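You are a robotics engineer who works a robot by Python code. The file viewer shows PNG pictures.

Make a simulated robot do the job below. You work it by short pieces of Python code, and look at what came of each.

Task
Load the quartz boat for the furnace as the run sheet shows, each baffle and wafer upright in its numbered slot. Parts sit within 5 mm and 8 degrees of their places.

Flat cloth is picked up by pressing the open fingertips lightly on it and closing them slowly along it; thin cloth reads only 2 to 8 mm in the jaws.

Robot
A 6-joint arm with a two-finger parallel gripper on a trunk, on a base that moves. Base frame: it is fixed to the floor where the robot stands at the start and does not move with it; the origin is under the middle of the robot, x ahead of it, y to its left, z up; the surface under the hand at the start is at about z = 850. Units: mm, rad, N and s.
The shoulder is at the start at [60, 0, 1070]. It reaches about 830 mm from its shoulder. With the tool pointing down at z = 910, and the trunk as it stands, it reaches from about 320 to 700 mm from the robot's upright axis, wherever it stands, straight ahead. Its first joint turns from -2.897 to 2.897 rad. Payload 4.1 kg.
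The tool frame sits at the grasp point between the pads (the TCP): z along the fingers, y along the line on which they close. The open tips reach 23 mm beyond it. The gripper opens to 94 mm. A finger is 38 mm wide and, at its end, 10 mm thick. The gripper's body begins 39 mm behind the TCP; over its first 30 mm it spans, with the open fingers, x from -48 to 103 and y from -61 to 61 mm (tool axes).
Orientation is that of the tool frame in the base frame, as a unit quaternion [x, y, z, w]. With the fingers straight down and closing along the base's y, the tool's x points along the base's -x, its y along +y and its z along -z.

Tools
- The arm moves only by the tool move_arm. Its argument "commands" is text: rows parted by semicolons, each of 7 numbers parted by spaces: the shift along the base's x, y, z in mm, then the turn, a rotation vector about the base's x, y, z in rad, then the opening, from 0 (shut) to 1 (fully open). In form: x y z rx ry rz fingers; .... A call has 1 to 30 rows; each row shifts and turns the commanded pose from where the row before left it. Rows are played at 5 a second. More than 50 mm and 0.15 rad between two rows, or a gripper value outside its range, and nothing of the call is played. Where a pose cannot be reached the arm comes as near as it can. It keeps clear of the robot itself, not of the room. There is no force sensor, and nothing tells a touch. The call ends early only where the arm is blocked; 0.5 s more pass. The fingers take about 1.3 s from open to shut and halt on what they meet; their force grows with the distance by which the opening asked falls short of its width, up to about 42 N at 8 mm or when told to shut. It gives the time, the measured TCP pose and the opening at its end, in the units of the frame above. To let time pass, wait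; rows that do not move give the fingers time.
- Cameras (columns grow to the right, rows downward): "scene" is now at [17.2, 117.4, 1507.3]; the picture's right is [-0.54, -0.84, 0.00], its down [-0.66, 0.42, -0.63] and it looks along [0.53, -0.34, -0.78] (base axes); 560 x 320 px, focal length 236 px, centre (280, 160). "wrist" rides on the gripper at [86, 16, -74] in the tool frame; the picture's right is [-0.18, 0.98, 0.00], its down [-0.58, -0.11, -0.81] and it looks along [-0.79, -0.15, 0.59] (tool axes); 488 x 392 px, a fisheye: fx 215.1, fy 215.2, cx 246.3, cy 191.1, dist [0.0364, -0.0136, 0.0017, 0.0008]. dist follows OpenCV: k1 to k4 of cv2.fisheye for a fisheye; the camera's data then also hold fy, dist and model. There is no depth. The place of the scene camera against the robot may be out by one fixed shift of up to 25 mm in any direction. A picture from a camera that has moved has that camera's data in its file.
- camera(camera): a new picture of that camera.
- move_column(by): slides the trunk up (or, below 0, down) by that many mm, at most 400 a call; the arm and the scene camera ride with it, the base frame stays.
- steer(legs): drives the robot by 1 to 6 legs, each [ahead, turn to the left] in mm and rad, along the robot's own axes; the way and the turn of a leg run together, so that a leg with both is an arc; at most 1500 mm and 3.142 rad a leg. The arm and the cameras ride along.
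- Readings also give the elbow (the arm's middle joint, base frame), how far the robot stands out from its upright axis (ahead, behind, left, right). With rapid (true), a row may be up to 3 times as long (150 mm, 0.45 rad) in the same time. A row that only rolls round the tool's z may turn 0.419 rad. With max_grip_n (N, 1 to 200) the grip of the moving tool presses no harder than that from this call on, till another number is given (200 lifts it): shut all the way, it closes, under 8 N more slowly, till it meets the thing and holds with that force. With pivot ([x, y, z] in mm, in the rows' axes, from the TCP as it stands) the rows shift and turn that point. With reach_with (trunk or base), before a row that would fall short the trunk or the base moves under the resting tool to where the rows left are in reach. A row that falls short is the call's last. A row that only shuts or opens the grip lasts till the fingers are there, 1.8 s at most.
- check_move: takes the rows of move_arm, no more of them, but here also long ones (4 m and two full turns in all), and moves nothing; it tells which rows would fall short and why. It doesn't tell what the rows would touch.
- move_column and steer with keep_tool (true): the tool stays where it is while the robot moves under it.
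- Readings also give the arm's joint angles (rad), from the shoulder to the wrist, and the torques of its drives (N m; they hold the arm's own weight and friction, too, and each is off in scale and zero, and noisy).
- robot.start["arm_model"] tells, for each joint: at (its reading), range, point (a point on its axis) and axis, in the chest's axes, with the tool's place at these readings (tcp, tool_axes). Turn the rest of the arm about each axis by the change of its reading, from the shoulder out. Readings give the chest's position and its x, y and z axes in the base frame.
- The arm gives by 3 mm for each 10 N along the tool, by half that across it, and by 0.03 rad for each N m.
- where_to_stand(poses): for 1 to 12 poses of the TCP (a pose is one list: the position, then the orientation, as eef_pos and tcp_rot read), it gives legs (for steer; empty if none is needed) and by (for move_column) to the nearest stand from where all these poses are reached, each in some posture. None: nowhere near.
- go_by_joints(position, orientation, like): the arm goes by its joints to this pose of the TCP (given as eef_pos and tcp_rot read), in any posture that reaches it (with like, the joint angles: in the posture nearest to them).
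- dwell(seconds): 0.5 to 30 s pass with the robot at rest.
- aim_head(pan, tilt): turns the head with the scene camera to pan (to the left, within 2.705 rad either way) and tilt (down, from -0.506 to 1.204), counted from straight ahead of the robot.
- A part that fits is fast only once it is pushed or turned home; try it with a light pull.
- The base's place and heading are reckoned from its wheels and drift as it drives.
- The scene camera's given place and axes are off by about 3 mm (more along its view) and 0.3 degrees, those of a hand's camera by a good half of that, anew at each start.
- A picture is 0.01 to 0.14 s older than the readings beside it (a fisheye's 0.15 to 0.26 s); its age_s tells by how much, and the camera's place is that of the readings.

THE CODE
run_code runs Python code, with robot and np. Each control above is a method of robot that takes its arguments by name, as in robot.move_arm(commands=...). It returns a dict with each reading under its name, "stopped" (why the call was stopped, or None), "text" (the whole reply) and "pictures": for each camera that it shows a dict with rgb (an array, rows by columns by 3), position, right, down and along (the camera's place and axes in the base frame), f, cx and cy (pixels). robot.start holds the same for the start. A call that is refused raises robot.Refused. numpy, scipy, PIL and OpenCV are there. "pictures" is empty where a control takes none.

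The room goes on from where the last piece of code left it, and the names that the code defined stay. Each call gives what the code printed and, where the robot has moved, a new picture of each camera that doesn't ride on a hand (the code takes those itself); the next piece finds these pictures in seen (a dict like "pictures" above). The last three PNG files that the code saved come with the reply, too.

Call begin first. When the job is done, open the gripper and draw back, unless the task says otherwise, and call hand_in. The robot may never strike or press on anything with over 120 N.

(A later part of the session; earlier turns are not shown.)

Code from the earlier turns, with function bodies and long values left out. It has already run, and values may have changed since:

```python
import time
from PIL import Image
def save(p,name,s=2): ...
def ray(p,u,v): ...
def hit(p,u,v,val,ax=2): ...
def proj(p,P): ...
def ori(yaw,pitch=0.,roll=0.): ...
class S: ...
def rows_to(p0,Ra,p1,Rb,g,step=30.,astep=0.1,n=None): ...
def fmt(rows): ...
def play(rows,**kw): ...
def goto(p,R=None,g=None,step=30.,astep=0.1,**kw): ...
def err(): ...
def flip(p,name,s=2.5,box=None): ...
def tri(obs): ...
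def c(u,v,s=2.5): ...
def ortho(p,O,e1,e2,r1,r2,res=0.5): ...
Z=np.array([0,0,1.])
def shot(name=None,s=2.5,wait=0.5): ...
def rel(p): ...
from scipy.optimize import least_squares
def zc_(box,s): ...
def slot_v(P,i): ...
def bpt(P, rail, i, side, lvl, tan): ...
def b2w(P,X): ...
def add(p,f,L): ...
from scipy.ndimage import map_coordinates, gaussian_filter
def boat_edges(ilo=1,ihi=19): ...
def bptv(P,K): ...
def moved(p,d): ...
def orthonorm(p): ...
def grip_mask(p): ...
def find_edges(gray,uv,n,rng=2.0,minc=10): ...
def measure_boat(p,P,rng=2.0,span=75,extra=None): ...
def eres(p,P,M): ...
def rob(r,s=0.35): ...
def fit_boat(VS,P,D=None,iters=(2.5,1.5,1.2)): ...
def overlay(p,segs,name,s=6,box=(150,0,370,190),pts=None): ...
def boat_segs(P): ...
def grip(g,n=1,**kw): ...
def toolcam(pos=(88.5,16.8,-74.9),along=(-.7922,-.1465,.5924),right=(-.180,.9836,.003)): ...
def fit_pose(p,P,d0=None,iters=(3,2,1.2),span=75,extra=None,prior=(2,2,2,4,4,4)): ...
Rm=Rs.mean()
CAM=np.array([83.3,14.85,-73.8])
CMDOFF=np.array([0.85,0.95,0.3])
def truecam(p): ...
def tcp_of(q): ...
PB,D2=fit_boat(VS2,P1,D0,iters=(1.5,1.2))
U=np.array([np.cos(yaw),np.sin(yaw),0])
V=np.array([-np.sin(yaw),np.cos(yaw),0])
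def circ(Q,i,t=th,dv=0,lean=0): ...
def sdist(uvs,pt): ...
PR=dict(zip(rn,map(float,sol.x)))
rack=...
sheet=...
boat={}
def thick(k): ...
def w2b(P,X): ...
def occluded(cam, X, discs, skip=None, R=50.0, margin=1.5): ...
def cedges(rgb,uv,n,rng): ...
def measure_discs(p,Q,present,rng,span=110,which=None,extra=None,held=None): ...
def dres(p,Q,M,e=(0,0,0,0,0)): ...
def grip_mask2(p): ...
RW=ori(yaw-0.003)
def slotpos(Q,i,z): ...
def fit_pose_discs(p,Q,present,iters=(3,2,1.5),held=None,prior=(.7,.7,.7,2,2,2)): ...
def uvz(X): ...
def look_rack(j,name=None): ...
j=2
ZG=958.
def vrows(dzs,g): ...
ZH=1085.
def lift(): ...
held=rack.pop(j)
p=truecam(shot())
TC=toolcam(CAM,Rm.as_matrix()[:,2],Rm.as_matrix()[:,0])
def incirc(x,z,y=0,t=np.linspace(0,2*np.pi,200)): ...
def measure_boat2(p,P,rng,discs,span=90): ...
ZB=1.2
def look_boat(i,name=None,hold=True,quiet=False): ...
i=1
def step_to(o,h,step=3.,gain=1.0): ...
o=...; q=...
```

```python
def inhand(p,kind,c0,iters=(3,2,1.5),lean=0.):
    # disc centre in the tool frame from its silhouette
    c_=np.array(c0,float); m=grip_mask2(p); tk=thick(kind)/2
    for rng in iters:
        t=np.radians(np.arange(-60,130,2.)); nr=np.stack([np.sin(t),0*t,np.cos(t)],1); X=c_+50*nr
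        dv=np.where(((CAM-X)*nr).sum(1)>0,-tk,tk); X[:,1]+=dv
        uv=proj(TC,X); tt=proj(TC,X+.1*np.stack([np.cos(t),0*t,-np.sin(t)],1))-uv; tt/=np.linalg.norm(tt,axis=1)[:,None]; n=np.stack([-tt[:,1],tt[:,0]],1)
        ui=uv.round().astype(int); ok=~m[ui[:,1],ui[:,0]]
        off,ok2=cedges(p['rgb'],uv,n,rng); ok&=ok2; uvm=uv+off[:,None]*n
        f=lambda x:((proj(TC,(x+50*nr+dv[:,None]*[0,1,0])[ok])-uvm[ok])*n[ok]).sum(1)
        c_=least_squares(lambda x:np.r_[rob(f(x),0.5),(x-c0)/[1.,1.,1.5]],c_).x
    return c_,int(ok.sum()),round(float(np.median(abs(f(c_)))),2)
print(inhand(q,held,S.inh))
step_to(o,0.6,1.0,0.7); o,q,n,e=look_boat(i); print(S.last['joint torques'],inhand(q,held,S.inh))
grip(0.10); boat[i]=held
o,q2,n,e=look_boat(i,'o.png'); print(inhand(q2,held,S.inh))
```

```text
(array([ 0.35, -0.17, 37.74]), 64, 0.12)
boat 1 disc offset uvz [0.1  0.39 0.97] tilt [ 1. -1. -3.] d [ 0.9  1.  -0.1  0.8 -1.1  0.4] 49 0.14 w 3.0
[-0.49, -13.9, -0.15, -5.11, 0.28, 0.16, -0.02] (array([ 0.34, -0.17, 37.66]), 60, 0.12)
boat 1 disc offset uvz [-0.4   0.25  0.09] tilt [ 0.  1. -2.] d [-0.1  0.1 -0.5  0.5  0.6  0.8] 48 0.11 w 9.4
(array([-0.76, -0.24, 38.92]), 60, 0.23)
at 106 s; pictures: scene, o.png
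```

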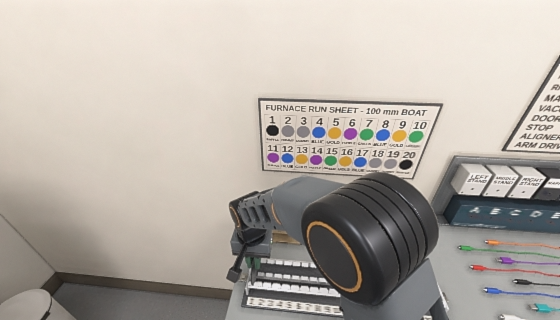

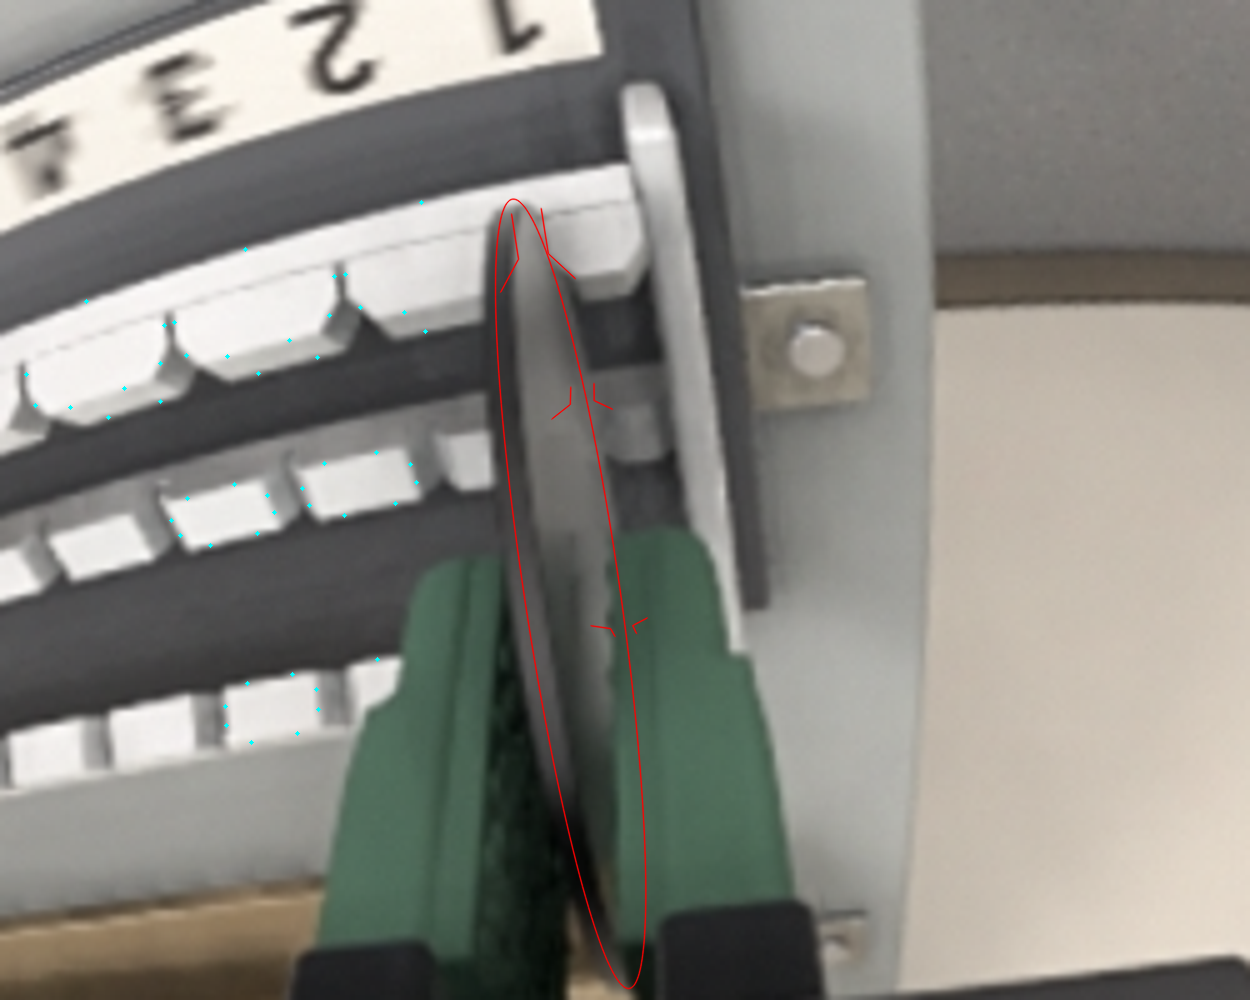

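```python
def retreat():
    dz=[2,3,4,6,8,10,12]; return play(vrows(dz,S.g))
def disc_state(q,Q,present,i,z0=0.):
    Q=dict(Q); Q['R']=50.; Q['zc']+=z0
    M=measure_discs(q,Q,present,2.5,which=[i])
    if len(M['i'])<5: return None
    x=least_squares(lambda x:np.r_[rob(dres(q,Q,M,(x[0],x[1],x[2],x[3],0)),0.5),x/[1,1,1,.02]],np.zeros(4)).x
    return x[:3].round(1),'lean deg',round(float(np.degrees(x[3])),1),len(M['i'])
retreat()
o,q,n,e=look_boat(i,'o1.png',hold=False); print(disc_state(q,PB,boat,i,ZB))
j=5; i=2
goto(S.p*[1,1,0]+Z*1025)
goto(slotpos(PR,j,1025)-CMDOFF); goto(slotpos(PR,j,1002)-CMDOFF,step=10)
o,e1,q=look_rack(j)
t=S.p-V*(o[1]-e1*0.5)-U*o[0]; goto(t); t[2]+=ZG-o[2]; goto(t,step=6)
o,e1,q=look_rack(j,'o.png'); print(S.last['width'],S.last['joint torques'])
```

```text
boat 1 disc offset uvz [-0.5  -0.38 46.04] tilt [ 0.  0. -3.] d [0.1 0.3 0.8 0.  0.2 0.4] 81 0.12 w 9.4
(array([-0.9,  0.9, -0.2]), 'lean deg', -0.3, 23)
rack 5 tcp(vis) uvz [  -0.47    1.87 1000.84] reading [   0.06    1.53 1002.2 ] cmd [  -0.74   -1.04 1001.7 ] d [-0.3   0.96 -1.16  1.22  1.18 -0.55] 258 0.41 own disc dv -0.34 28
rack 5 tcp(vis) uvz [ -0.02  -0.65 957.02] reading [  0.1   -0.67 958.  ] cmd [ -0.27  -3.08 958.86] d [-0.13  0.57 -1.35  0.78  1.01 -0.31] 223 0.4 own disc dv -0.17 15
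9.4 [0.08, -18.81, -0.02, -6.75, 0.12, -0.01, -0.01]
at 116 s; pictures: scene, o1.png, o.png
```

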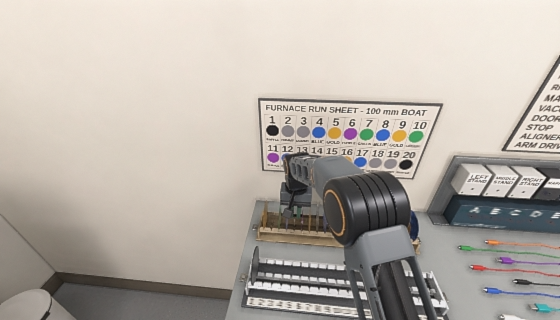

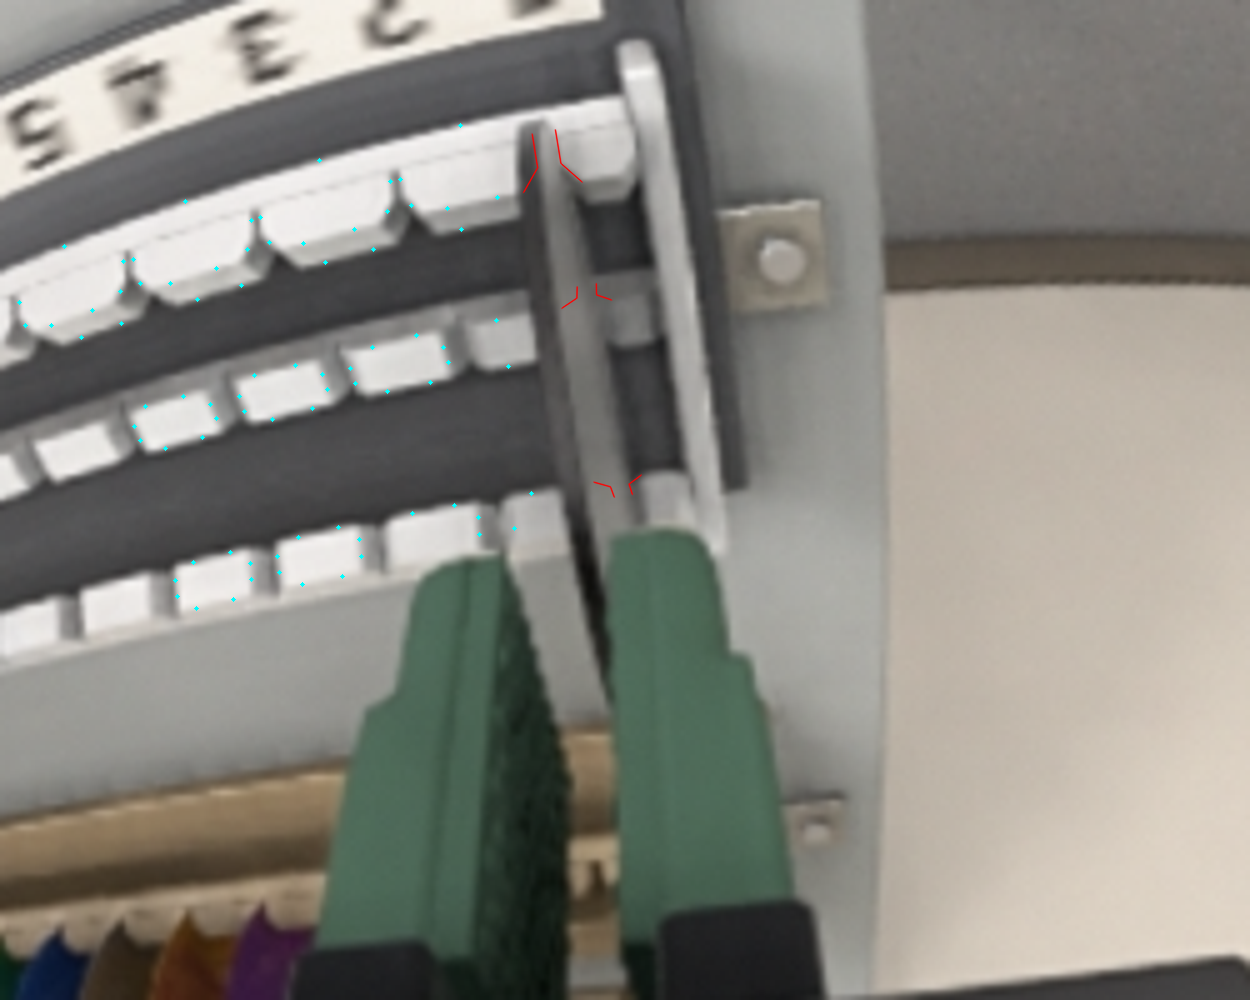

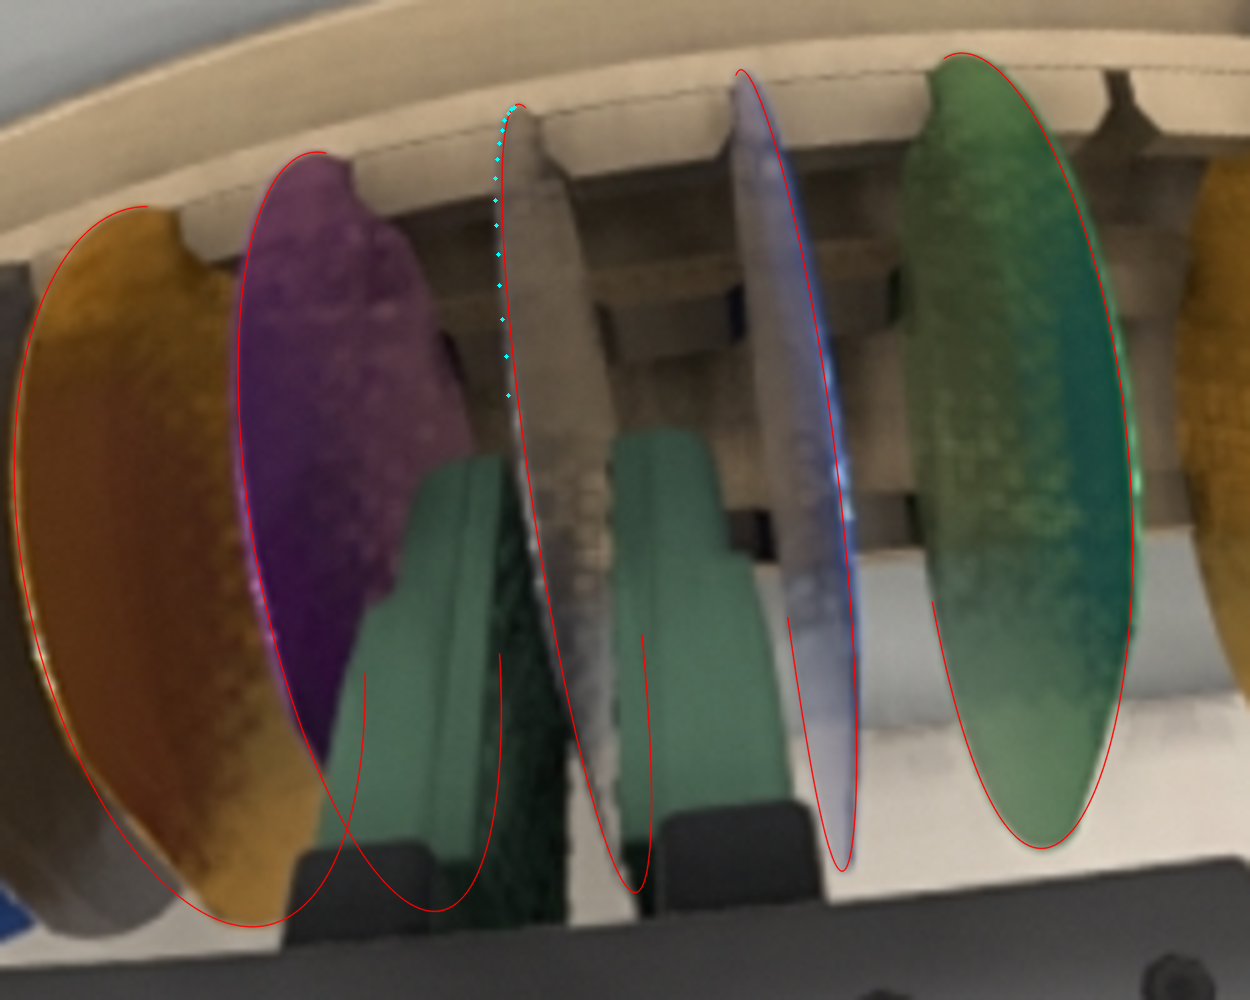

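```python
def thick(k): return 3.0 if k=='baffle' else 1.0
goto(S.p-V*o[1]*0.8)
o,e1,q=look_rack(j)
r=grip(0.0,max_grip_n=12); print(r['width'],r['joint torques'])
o,e1,q=look_rack(j,'o1.png'); print(S.last['width'],S.last['joint torques'])
t,R=tcp_of(q); c0=R.inv().apply(slotpos(PR,j,PR['zc'])-t); print(c0); c0[1]=0
held=rack[j]; print(inhand(q,held,c0))
lift(); rack.pop(j)
p=truecam(shot()); print(err(),inhand(p,held,c0)); S.inh=c0
def show_inhand(p,name,c):
    q=dict(TC); q['rgb']=p['rgb']; return overlay(q,[incirc(c[0],c[2],c[1])],name,5,(130,30,380,230))
show_inhand(p,'o.png',c0);
```

```text
rack 5 tcp(vis) uvz [ -0.23   0.44 957.08] reading [ -0.29   0.19 956.6 ] cmd [ -0.27  -2.57 958.86] d [-0.1   0.92 -0.48  1.05  0.39 -0.45] 217 0.37 own disc dv -0.07 15
0.2 [0.65, -18.83, -0.07, -7.13, 0.09, 0.02, -0.02]
rack 5 tcp(vis) uvz [ -0.16  -0.11 957.17] reading [ -0.07  -0.89 957.2 ] cmd [ -0.27  -2.57 958.86] d [-0.13  1.05 -0.74  0.39  0.69 -0.27] 228 0.37 own disc dv -0.1 15
0.2 [0.58, -18.78, -0.08, -7.13, 0.01, 0.05, 0.0]
[-0.18  0.1  37.4 ]
(array([-1.15, -0.6 , 39.49]), 71, 0.26)
(array([-1.02,  0.84, -2.4 ]), array([-2.  ,  0.11,  2.93]), 0.2) (array([-0.81, -0.64, 37.45]), 33, 0.13)
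at 122 s; pictures: scene, o1.png, o.png
```

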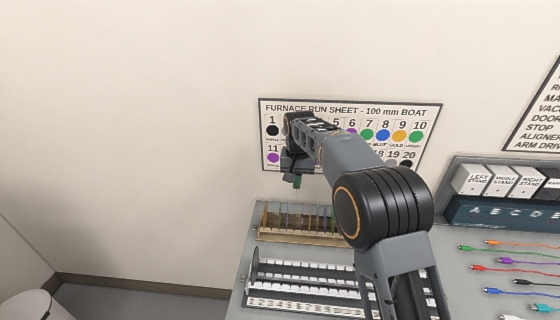

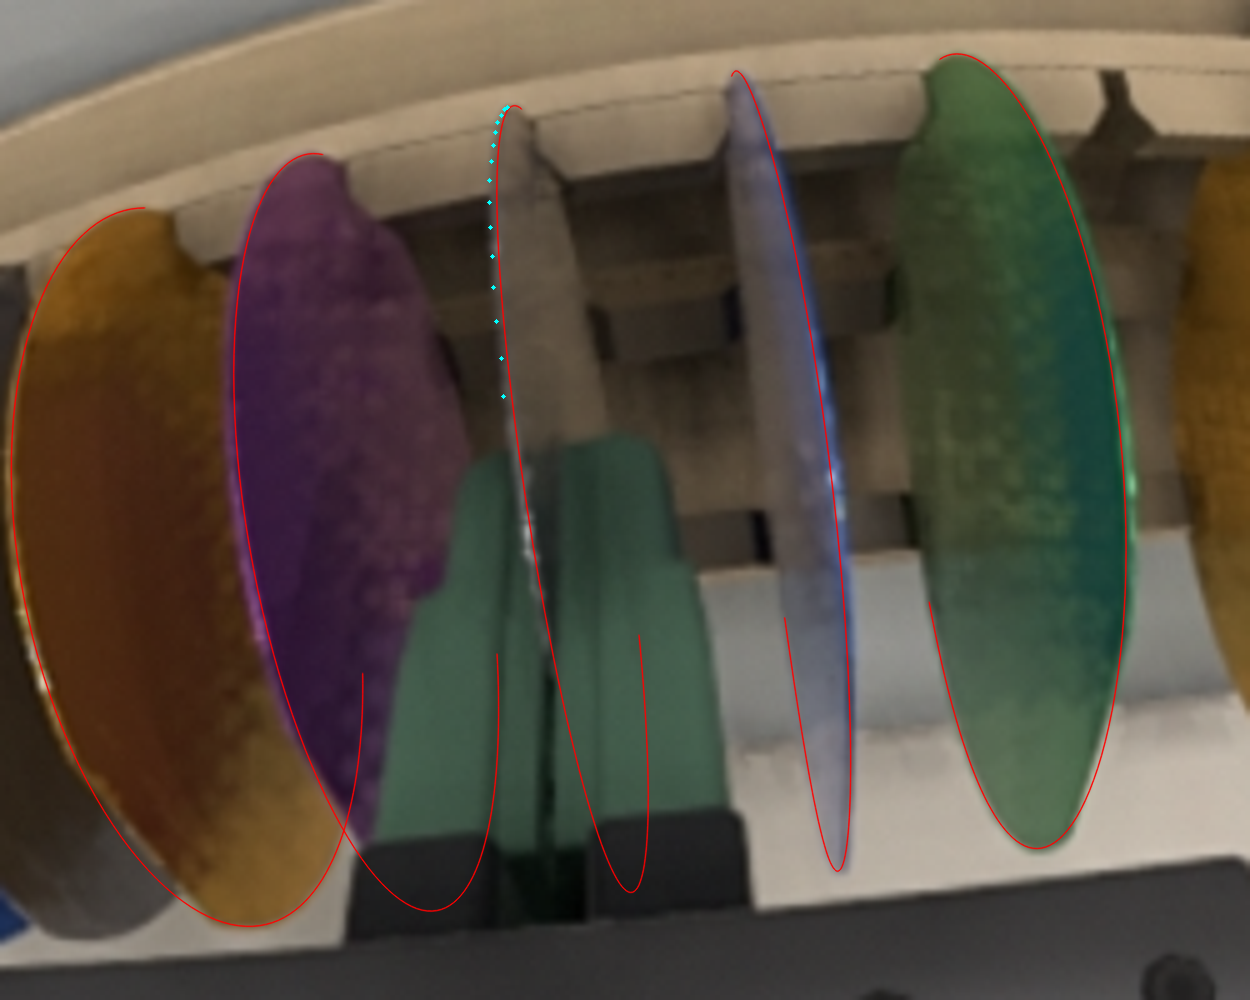

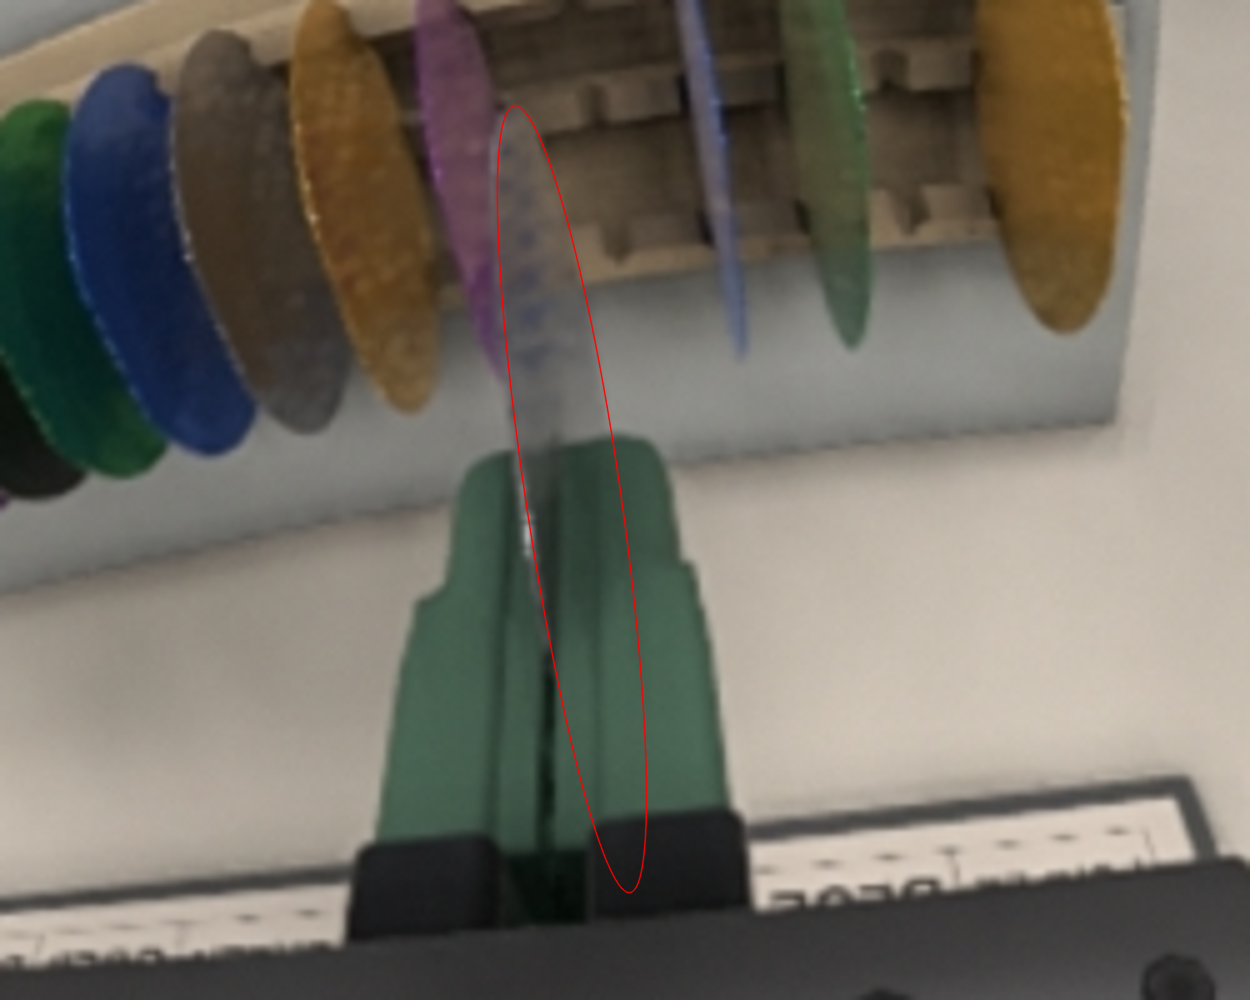

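```python
S.inh=np.array([-0.3,-0.3,37.5])
goto(slotpos(PB,i,ZH)-CMDOFF,RW,step=30); goto(slotpos(PB,i,985)-CMDOFF-V*0.5,step=15)
o,q,n,e=look_boat(i); print(inhand(q,held,S.inh))
step_to(o,18); o,q,n,e=look_boat(i,'o.png'); print(inhand(q,held,S.inh),S.last['joint torques'])
flip(q,'z0.png',12,(200,30,290,140))
```

```text
boat 2 disc offset uvz [-1.07  0.17 26.82] tilt [ 1.  0. -3.] d [-0.1  0.2  0.4  0.5  0.4  0.4] 64 0.15 w 0.2
(array([-1.14, -0.61, 39.11]), 55, 0.24)
boat 2 disc offset uvz [ 0.3  -0.68 18.45] tilt [ 1.  1. -2.] d [-0.3  0.5  0.1  0.7  1.   0.5] 91 0.14 w 0.2
(array([-1.06, -0.61, 39.  ]), 54, 0.28) [-0.16, -13.72, 0.02, -6.46, 0.13, -0.04, 0.0]
at 128 s; pictures: scene, o.png, z0.png
```

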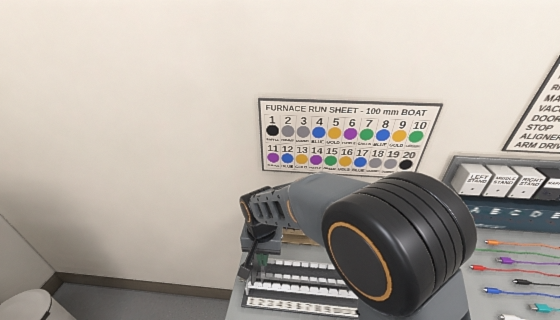

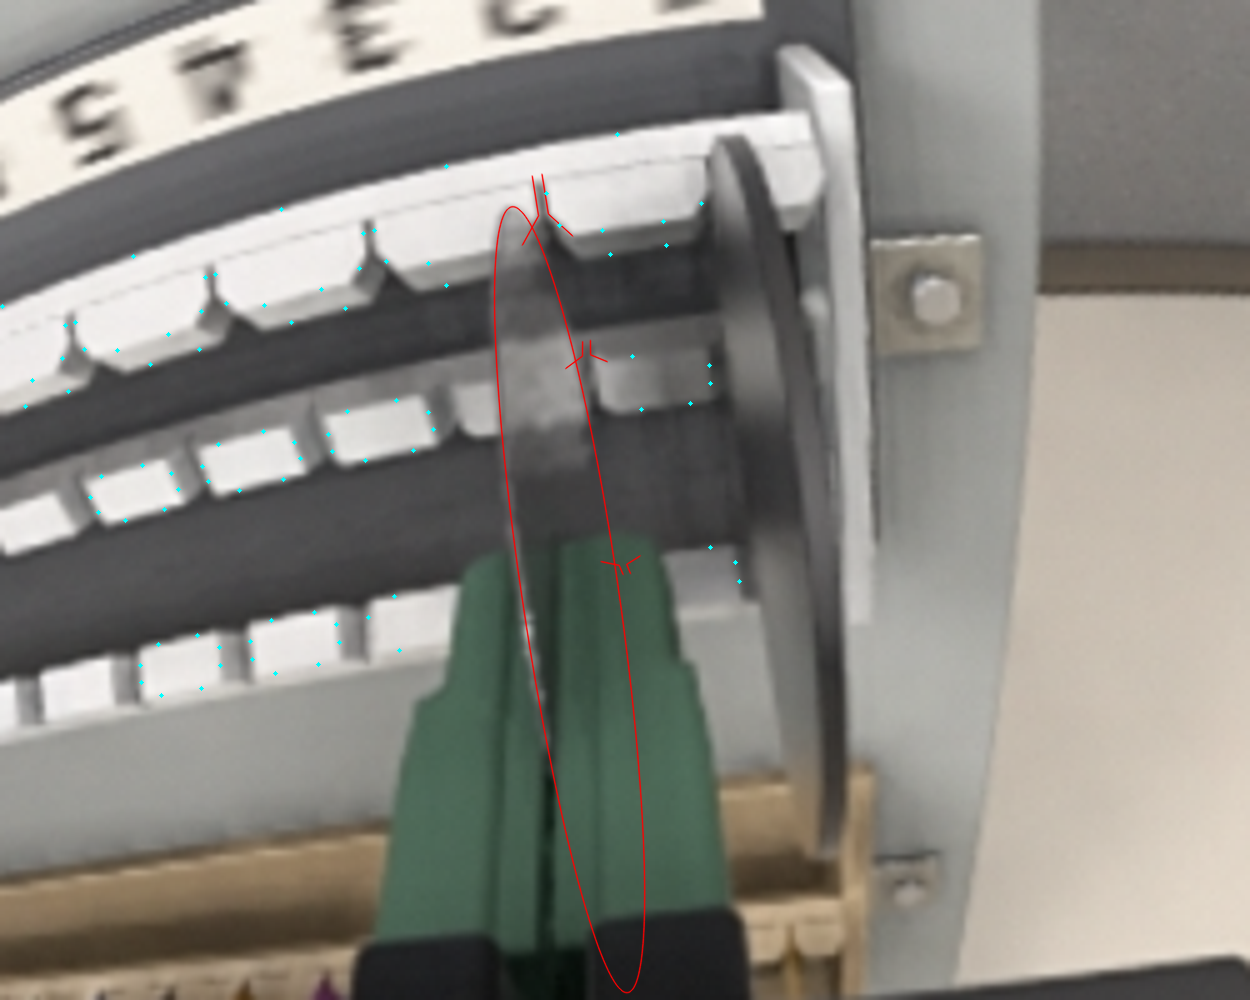

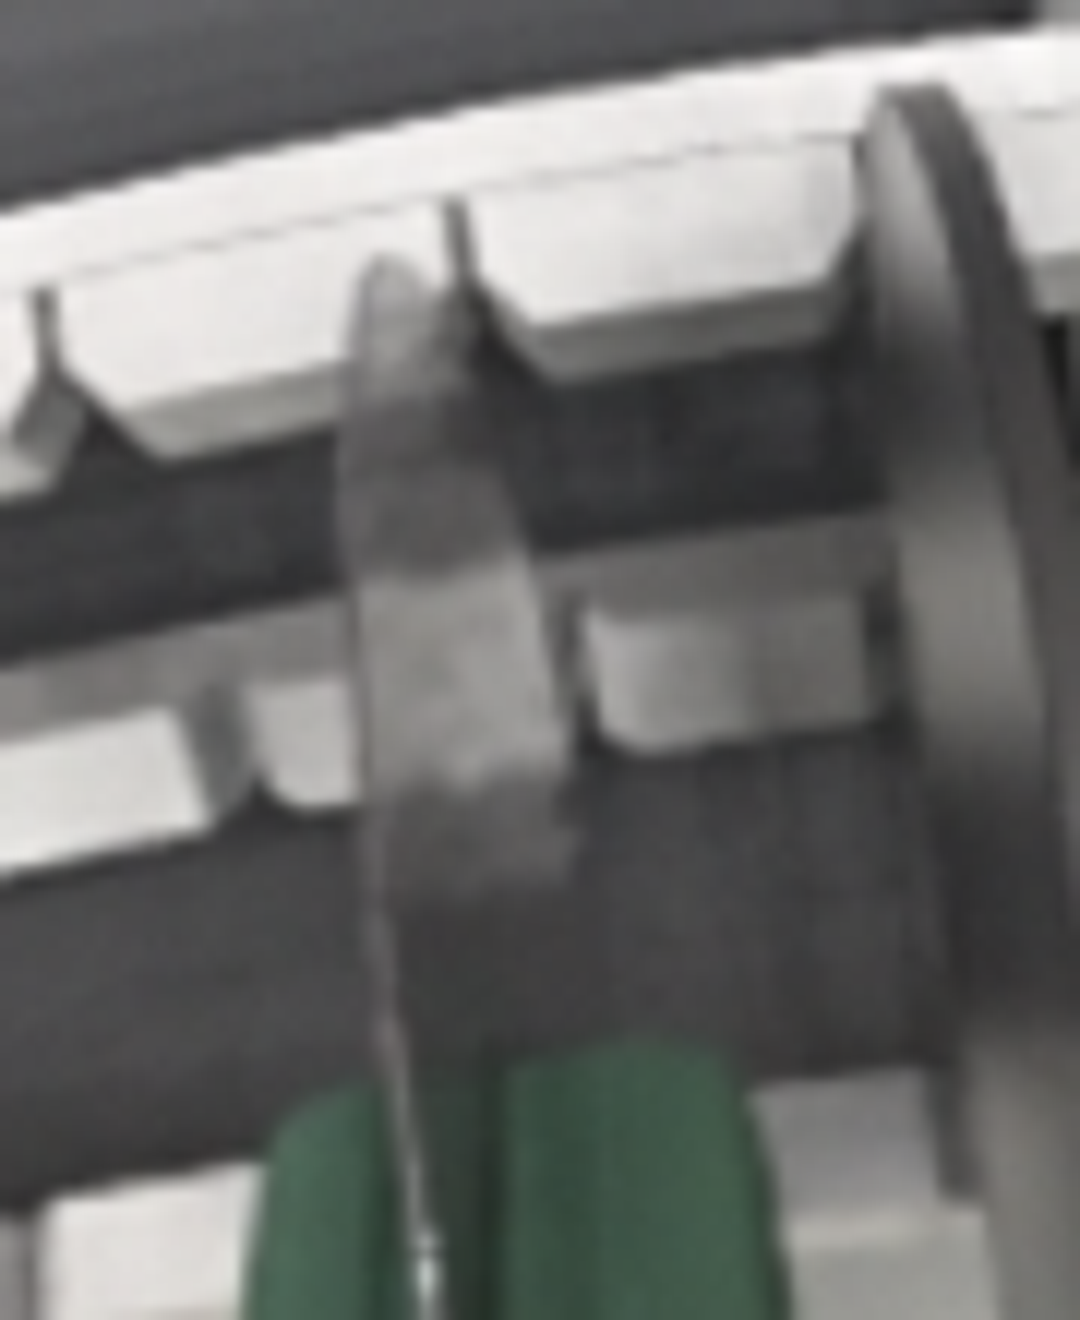

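```python
S.inh=np.array([-0.5,-0.4,37.8])
step_to(o,11,2,0.7); o,q,n,e=look_boat(i); print(inhand(q,held,S.inh),S.last['joint torques'])
step_to(o,6,1.5,0.6); o,q,n,e=look_boat(i); print(inhand(q,held,S.inh),S.last['joint torques'])
if abs(o[1])<0.8:
    step_to(o,1.5,1.2,0.6); o,q,n,e=look_boat(i,'o.png'); print(inhand(q,held,S.inh),S.last['joint torques'])
flip(q,'z0.png',12,(200,30,290,140))
```

```text
boat 2 disc offset uvz [ 1.64 -0.1  10.86] tilt [ 0.  0. -2.] d [0.5 0.3 0.5 0.5 0.1 0.8] 62 0.12 w 0.2
(array([-1.27, -0.7 , 39.76]), 50, 0.36) [-0.13, -13.74, -0.07, -6.11, 0.09, -0.03, -0.01]
boat 2 disc offset uvz [ 0.26 -0.    6.03] tilt [ 1.  1. -2.] d [ 0.1 -0.5 -0.9  0.5  0.7  0.5] 59 0.14 w 0.2
(array([-0.7 , -0.42, 39.16]), 62, 0.29) [-0.31, -13.69, -0.5, -6.24, 0.07, 0.01, -0.03]
boat 2 disc offset uvz [0.34 0.29 1.11] tilt [ 0.  0. -2.] d [ 0.7 -0.1 -0.1  0.3  0.1  1. ] 59 0.13 w 0.2
(array([-1.34, -0.75, 40.  ]), 65, 0.35) [-0.03, -13.41, -0.13, -6.04, 0.13, -0.03, 0.02]
at 133 s; pictures: scene, o.png, z0.png
```

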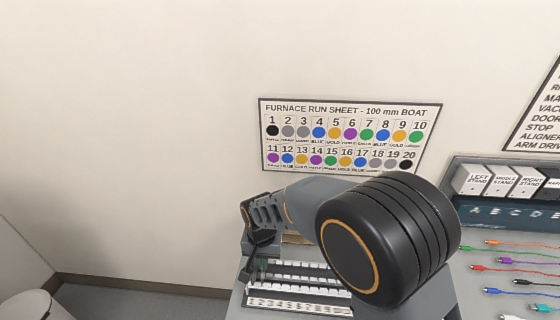

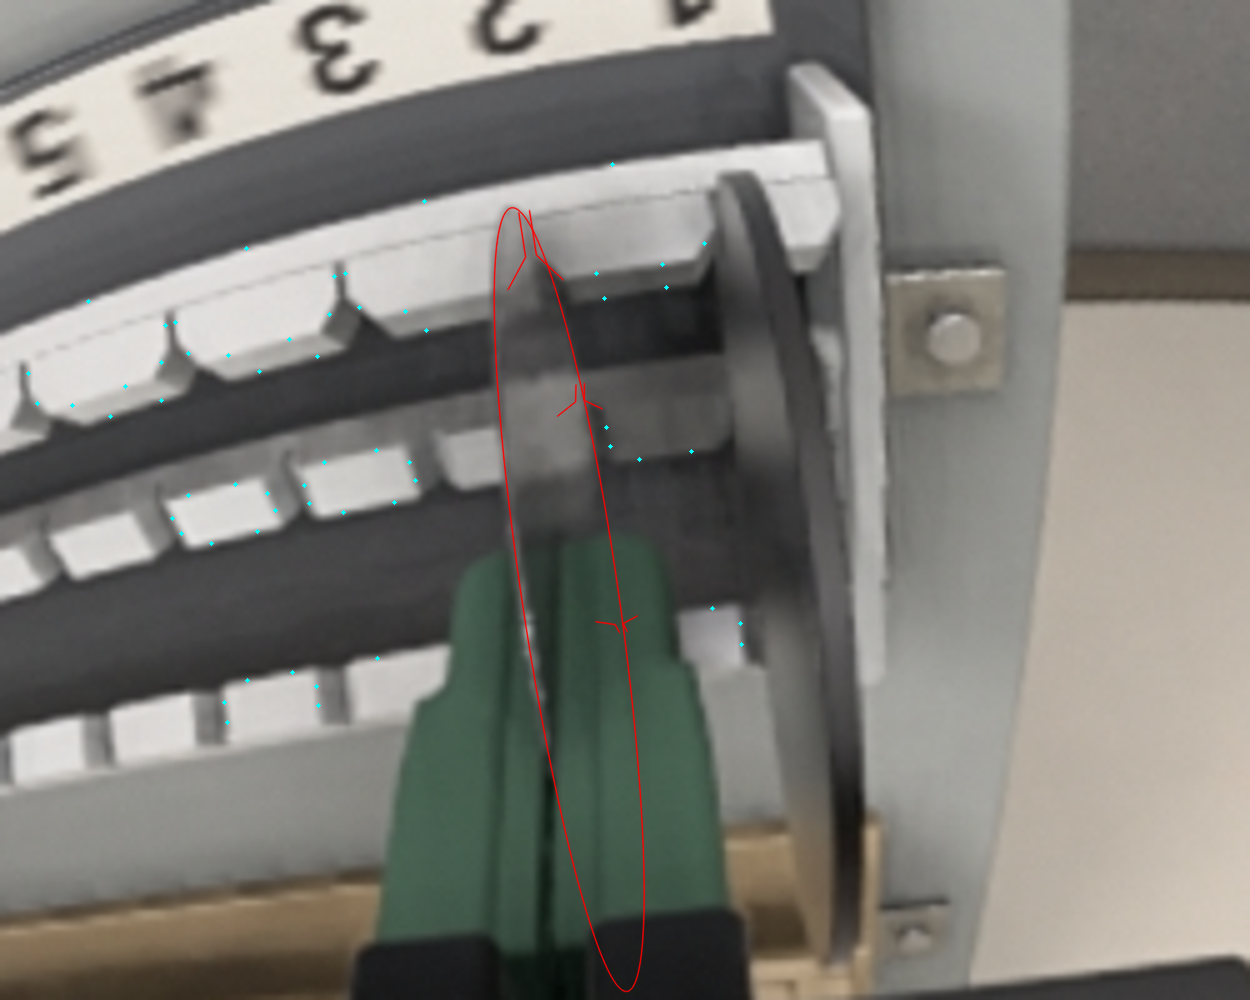

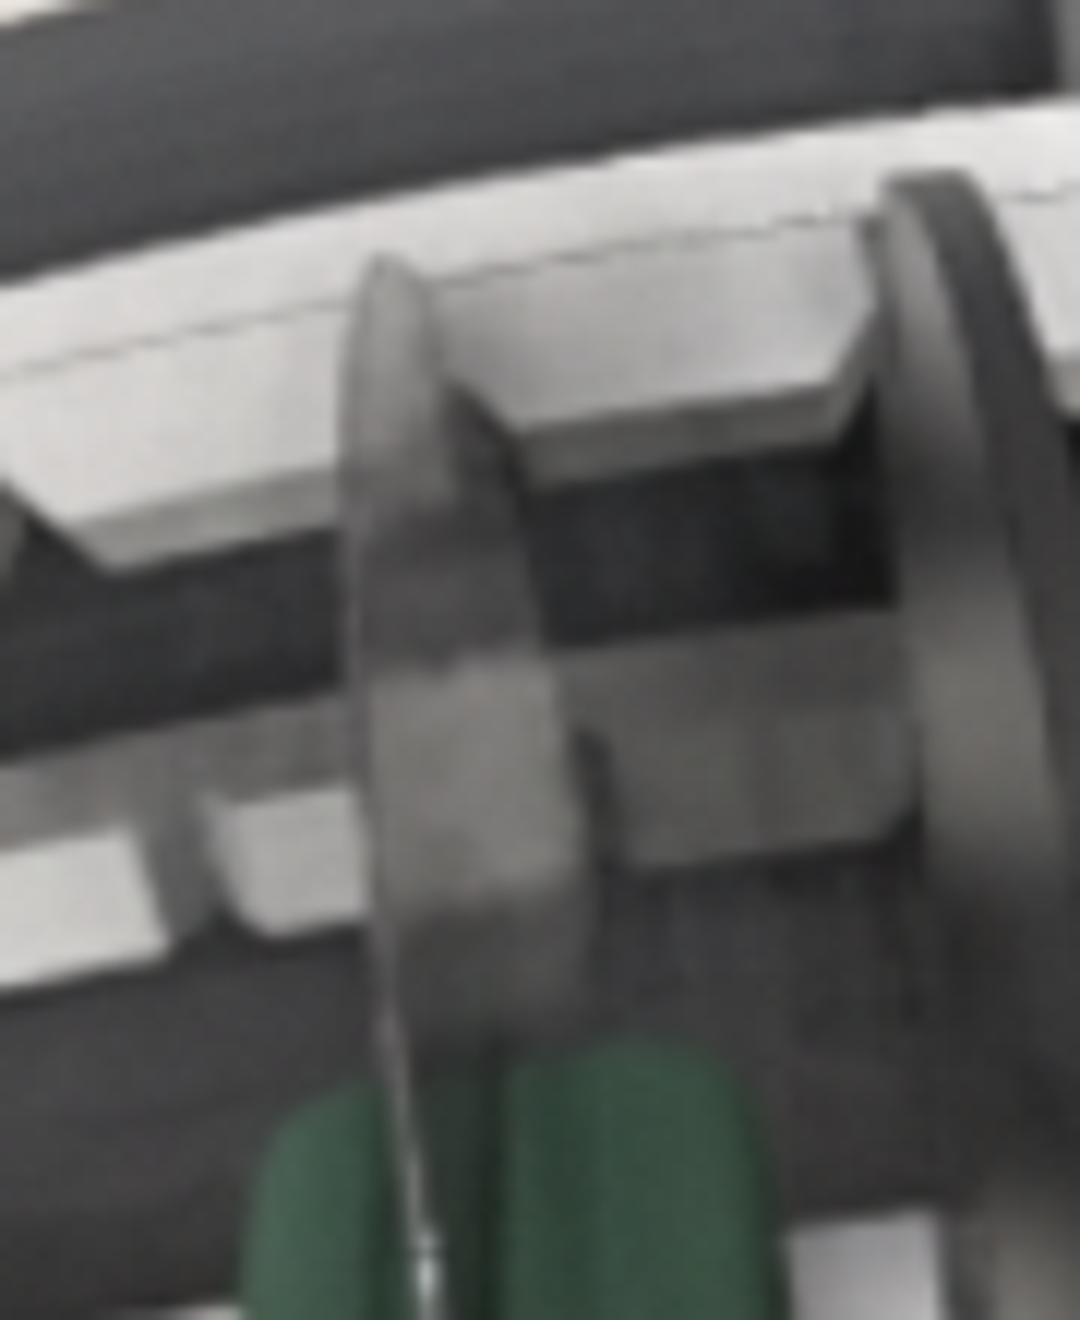

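```python
grip(0.10); boat[i]=held
o,q,n,e=look_boat(i,hold=True); print(inhand(q,held,S.inh))
retreat()
o,q,n,e=look_boat(i,'o1.png',hold=False); print(disc_state(q,PB,boat,i,ZB),disc_state(q,PB,boat,1,ZB))
LOG={}
def crop(p,box=(150,20,350,220),s=3): 
    return np.array(Image.fromarray(p['rgb']).crop(box).resize(((box[2]-box[0])*s,(box[3]-box[1])*s),Image.BICUBIC))
def look_rack2(j):
    p=truecam(shot()); d,M,e=fit_pose_discs(p,PR,rack,iters=(4,2.5,1.5)); q=moved(p,d); t,R=tcp_of(q)
    o=uvz(t-slotpos(PR,j,0))
    print('  rack',j,'tcp',o.round(1),'d',d.round(1),len(M['i']),round(e,2),'w',p['width'])
    assert np.abs(d[:3]).max()<3.0 and len(M['i'])>8, 'rack fit doubtful'
    return o,q
def pick(j):
    assert 8.5<S.last['width']<11.5 and S.p[2]>999
    goto(S.p*[1,1,0]+Z*1025)
    goto(slotpos(PR,j,1025)-CMDOFF,RW); goto(slotpos(PR,j,1002)-CMDOFF-V*0.7,step=10)
    o,q=look_rack2(j); assert abs(o[1])<3
    pics=[q]
    t=S.p-V*o[1]*0.8-U*o[0]*0.7; goto(t); t=t.copy(); t[2]+=ZG-o[2]; goto(t,step=6)
    for k in range(4):
        o,q=look_rack2(j)
        if abs(o[1]-0.2)<0.55: break
        goto(S.p-V*(o[1]-0.2)*0.7)
    assert abs(o[1])<1.2
    r=grip(0.0,max_grip_n=12)
    o,q=look_rack2(j); pics.append(q)
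    t,R=tcp_of(q); c0=R.inv().apply(slotpos(PR,j,PR['zc'])-t); c0[1]=-0.4 if rack[j]!='baffle' else -0.2
    S.held=rack[j]; S.inh=c0+[-0.2,0,0.2]; h0=inhand(q,S.held,c0)
    lift(); rack.pop(j)
    p=truecam(shot()); pics.append(p); print('  picked',S.held,'c0',c0.round(1),'inhand',h0,inhand(p,S.held,c0),'w',p['width'])
    return pics
def place(i):
    assert S.held==sheet[i] and i not in boat and S.p[2]>ZH-3
    goto(slotpos(PB,i,ZH)-CMDOFF,RW,step=30); goto(slotpos(PB,i,986)-CMDOFF-V*0.3,step=15)
    def lk():
        o,q,n,e=look_boat(i,quiet=True); h=inhand(q,S.held,S.inh)
        print('  boat',i,'off',o.round(1),n,round(e,2),'inhand',(h[0]-S.inh).round(1),h[1],'tq',S.last['joint torques'][1],S.last['joint torques'][3])
        assert n>25 and e<0.35,'boat fit doubtful'
        dh=h[0]-S.inh
        assert h[1]>15 and abs(dh[0]*.95+dh[2]*.3)<1.5 and abs(dh[1])<1.2,'disc moved in hand'
        return o,q
    o,q=lk(); pics=[q]; assert abs(o[1])<3
    step_to(o,18,3,0.8); o,q=lk()
    for k in range(3):
        if abs(o[1])<1.0 and abs(o[0])<1.5: break
        step_to(o,18,3,0.7); o,q=lk()
    step_to(o,10,2,0.6); o,q=lk()
    for k in range(3):
        if abs(o[1])<0.6 and abs(o[0])<1.3: break
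        step_to(o,10,2,0.6); o,q=lk()
    assert abs(o[1])<1.0
    step_to(o,5,1.5,0.5); o,q=lk(); assert abs(o[1])<1.3
    step_to(o,1.5,1.2,0.5); o,q=lk()
    if o[2]>2.4: step_to(o,1.5,1.2,0.5); o,q=lk()
    assert o[2]<2.8 and abs(o[1])<1.3
    pics.append(q)
    grip(0.10); boat[i]=S.held; S.held=None; S.last=robot.dwell(seconds=0.5); assert S.last['width']>8
    retreat()
    o,q,n,e=look_boat(i,hold=False,quiet=True); pics.append(q); print('  placed',i,boat[i],disc_state(q,PB,boat,i,ZB))
    return pics
def cycle(j,i,name):
    print('rack',j,'-> slot',i,sheet[i]); assert rack[j]==sheet[i]
    pics=pick(j); pics+=place(i); LOG[i]=pics
    ims=[crop(p,s=2) for p in pics]
    Image.fromarray(np.vstack([np.hstack(ims[:3]),np.hstack(ims[3:])])).save(name)
```

```text
boat 2 disc offset uvz [0.39 0.32 1.05] tilt [ 0. -0. -2.] d [ 0.7 -0.1 -0.1  0.3 -0.3  0.8] 56 0.11 w 10.0
(array([-1.32, -0.69, 40.11]), 64, 0.51)
boat 2 disc offset uvz [ 0.31 -0.48 45.8 ] tilt [ 0.  0. -2.] d [ 0.3 -0.2 -0.1  0.1  0.3  0.7] 70 0.13 w 10.0
(array([-0.7,  1.2, -0.3]), 'lean deg', -0.5, 26) (array([-0.8,  0.3,  0.5]), 'lean deg', 0.4, 35)
at 136 s; pictures: scene, o1.png
```

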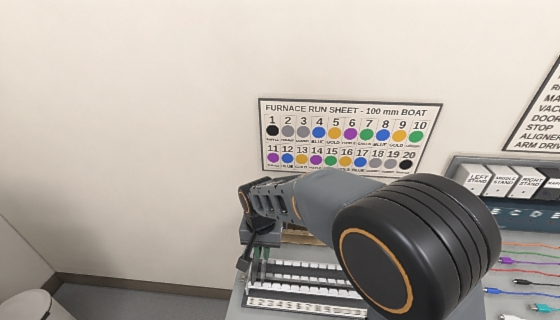

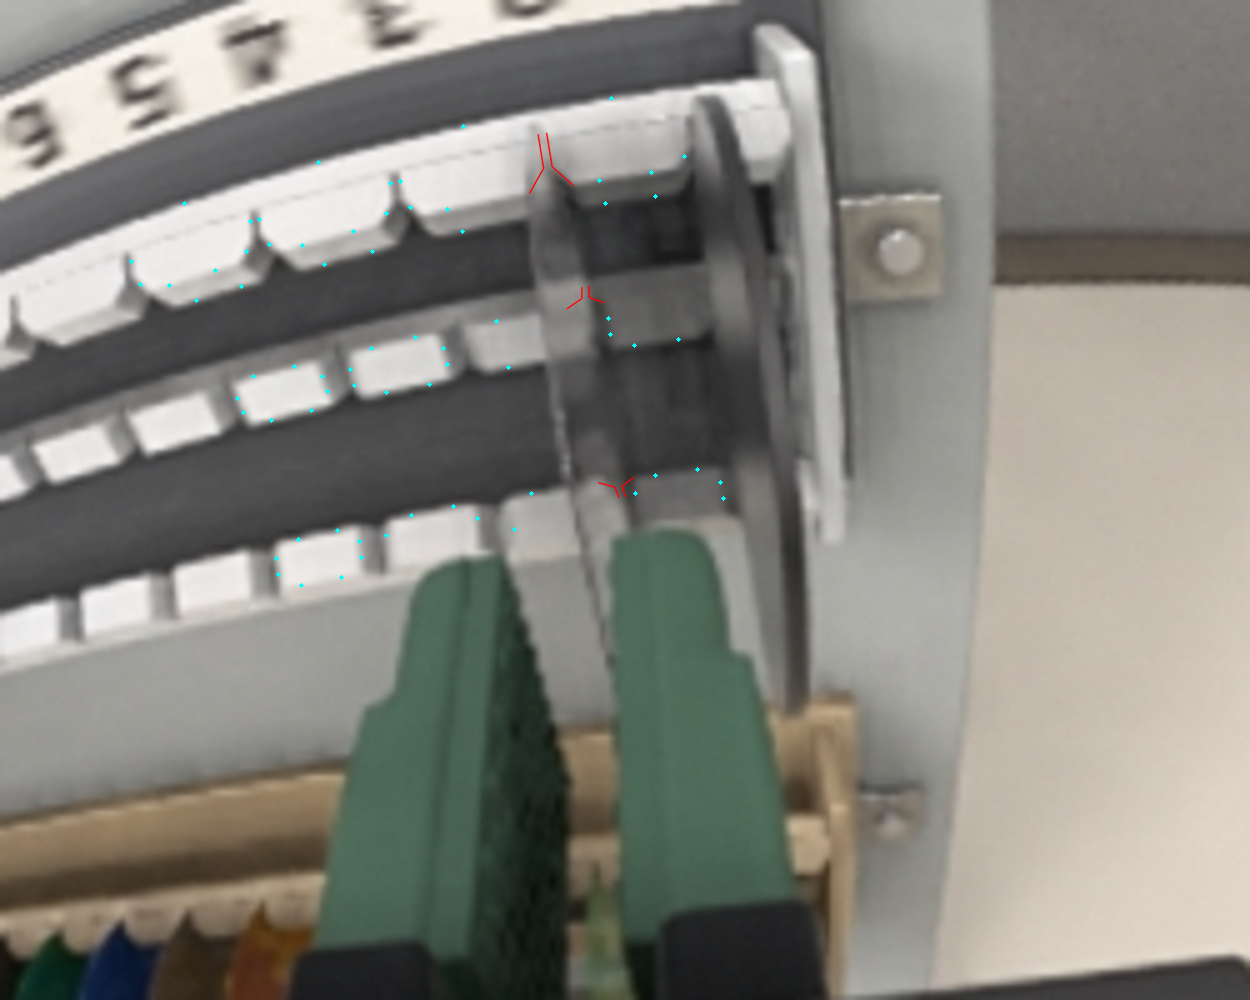

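```python
t0=time.time(); cycle(8,3,'c1.png'); print(time.time()-t0)
```

```text
rack 8 -> slot 3 dummy
  rack 8 tcp [   0.1    0.2 1000.7] d [-0.  -0.  -1.2 -0.3  0.9 -0.9] 284 0.29 w 10.0
  rack 8 tcp [ -0.3  -0.3 958.6] d [-0.7  1.1 -0.6 -0.5  1.2 -1.4] 214 0.35 w 10.0
  rack 8 tcp [ -0.1  -0.  958.6] d [-0.6  1.2 -0.5 -0.6  1.1 -0.4] 232 0.35 w 0.0
  picked dummy c0 [-0.2 -0.4 38.8] inhand (array([-1.3 , -0.44, 40.57]), 66, 0.26) (array([-0.93, -0.43, 39.67]), 30, 0.31) w 0.0
  boat 3 off [ 0.2 -1.  28.4] 101 0.12 inhand [-0.9  0.   1.2] 54 tq -12.92 -6.2
  boat 3 off [ 0.1  0.1 18.6] 77 0.15 inhand [-0.7  0.   1.3] 46 tq -12.81 -6.09
  boat 3 off [-0.1  0.5  9.5] 73 0.12 inhand [0.1 0.4 0.6] 51 tq -13.37 -6.43
  boat 3 off [-0.1  0.3  5.3] 74 0.15 inhand [-0.6  0.   1.5] 59 tq -12.95 -6.46
  boat 3 off [-0.1  0.3  1.3] 73 0.13 inhand [-0.9 -0.1  1.9] 58 tq -13.36 -5.89
  placed 3 dummy (array([-0.8,  0.9, -0.2]), 'lean deg', -0.2, 30)
39.97172212600708
at 164 s; pictures: scene, c1.png
```

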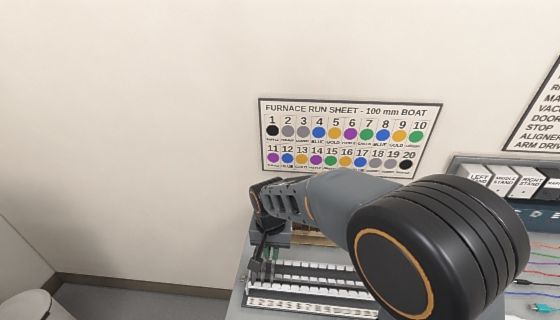

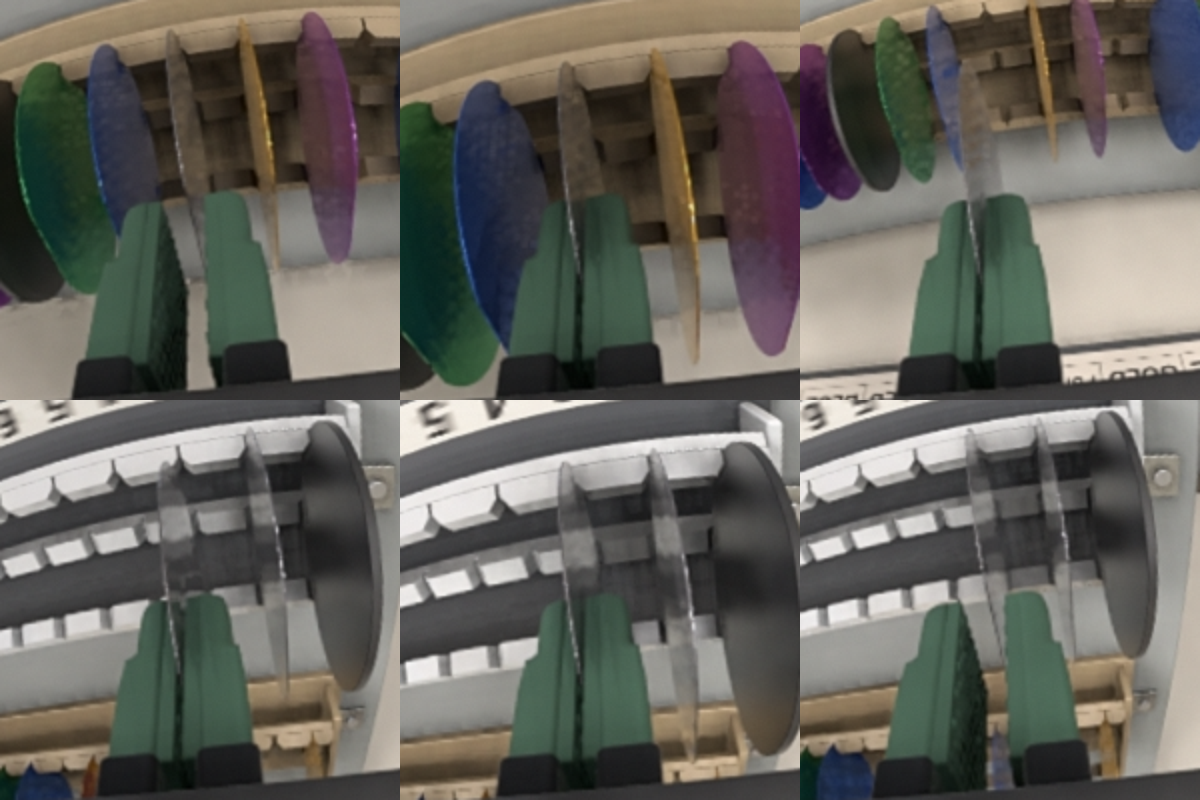

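```python
cycle(4,4,'c1.png'); cycle(1,5,'c2.png')
```

```text
rack 4 -> slot 4 blue
  rack 4 tcp [   0.1    0.8 1001.9] d [-0.3  0.6  0.4  0.4  0.1  0.3] 184 0.34 w 10.4
  rack 4 tcp [ -0.    0.3 958.8] d [ 0.   1.   0.4  0.4 -0.3  1.3] 159 0.42 w 10.4
  rack 4 tcp [  0.1   0.4 958.8] d [ 0.1  1.   0.5  0.3 -0.4  1.4] 182 0.51 w 0.4
  picked blue c0 [ 0.1 -0.4 39.1] inhand (array([-0.81, -0.55, 40.56]), 70, 0.26) (array([-1.06, -0.6 , 40.41]), 58, 0.25) w 0.4
  boat 4 off [ 0.8  1.3 28.5] 83 0.14 inhand [-0.3  0.1  0.6] 52 tq -11.84 -6.41
  boat 4 off [-0.4  0.5 17.8] 74 0.13 inhand [-0.4  0.1  0.6] 44 tq -12.33 -6.21
  boat 4 off [-0.3 -0.1 10. ] 72 0.15 inhand [-0.1  0.2  0.6] 53 tq -12.52 -5.86
  boat 4 off [-0.2 -0.6  5. ] 99 0.14 inhand [-0.3  0.2  0.7] 56 tq -12.61 -6.09
  boat 4 off [-0.2  0.4  1.3] 74 0.14 inhand [-0.7 -0.2  1.6] 58 tq -12.07 -5.78
  placed 4 blue (array([-0.9,  0.8, -0.3]), 'lean deg', -0.1, 24)
rack 1 -> slot 5 gold
Traceback (most recent call last):
  File "code30", line 2, in <module>
    cycle(4,4,'c1.png'); cycle(1,5,'c2.png')
                         ~~~~~^^^^^^^^^^^^^^
  File "code28", line 65, in cycle
    pics=pick(j); pics+=place(i); LOG[i]=pics
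  File "code28", line 16, in pick
    assert 8.5<S.last['width']<11.5 and S.p[2]>999
           ^^^^^^^^^^^^^^^^^^^^^^^^^^^^^^^^^^^^^^^
AssertionError
at 190 s; pictures: scene, c1.png
```

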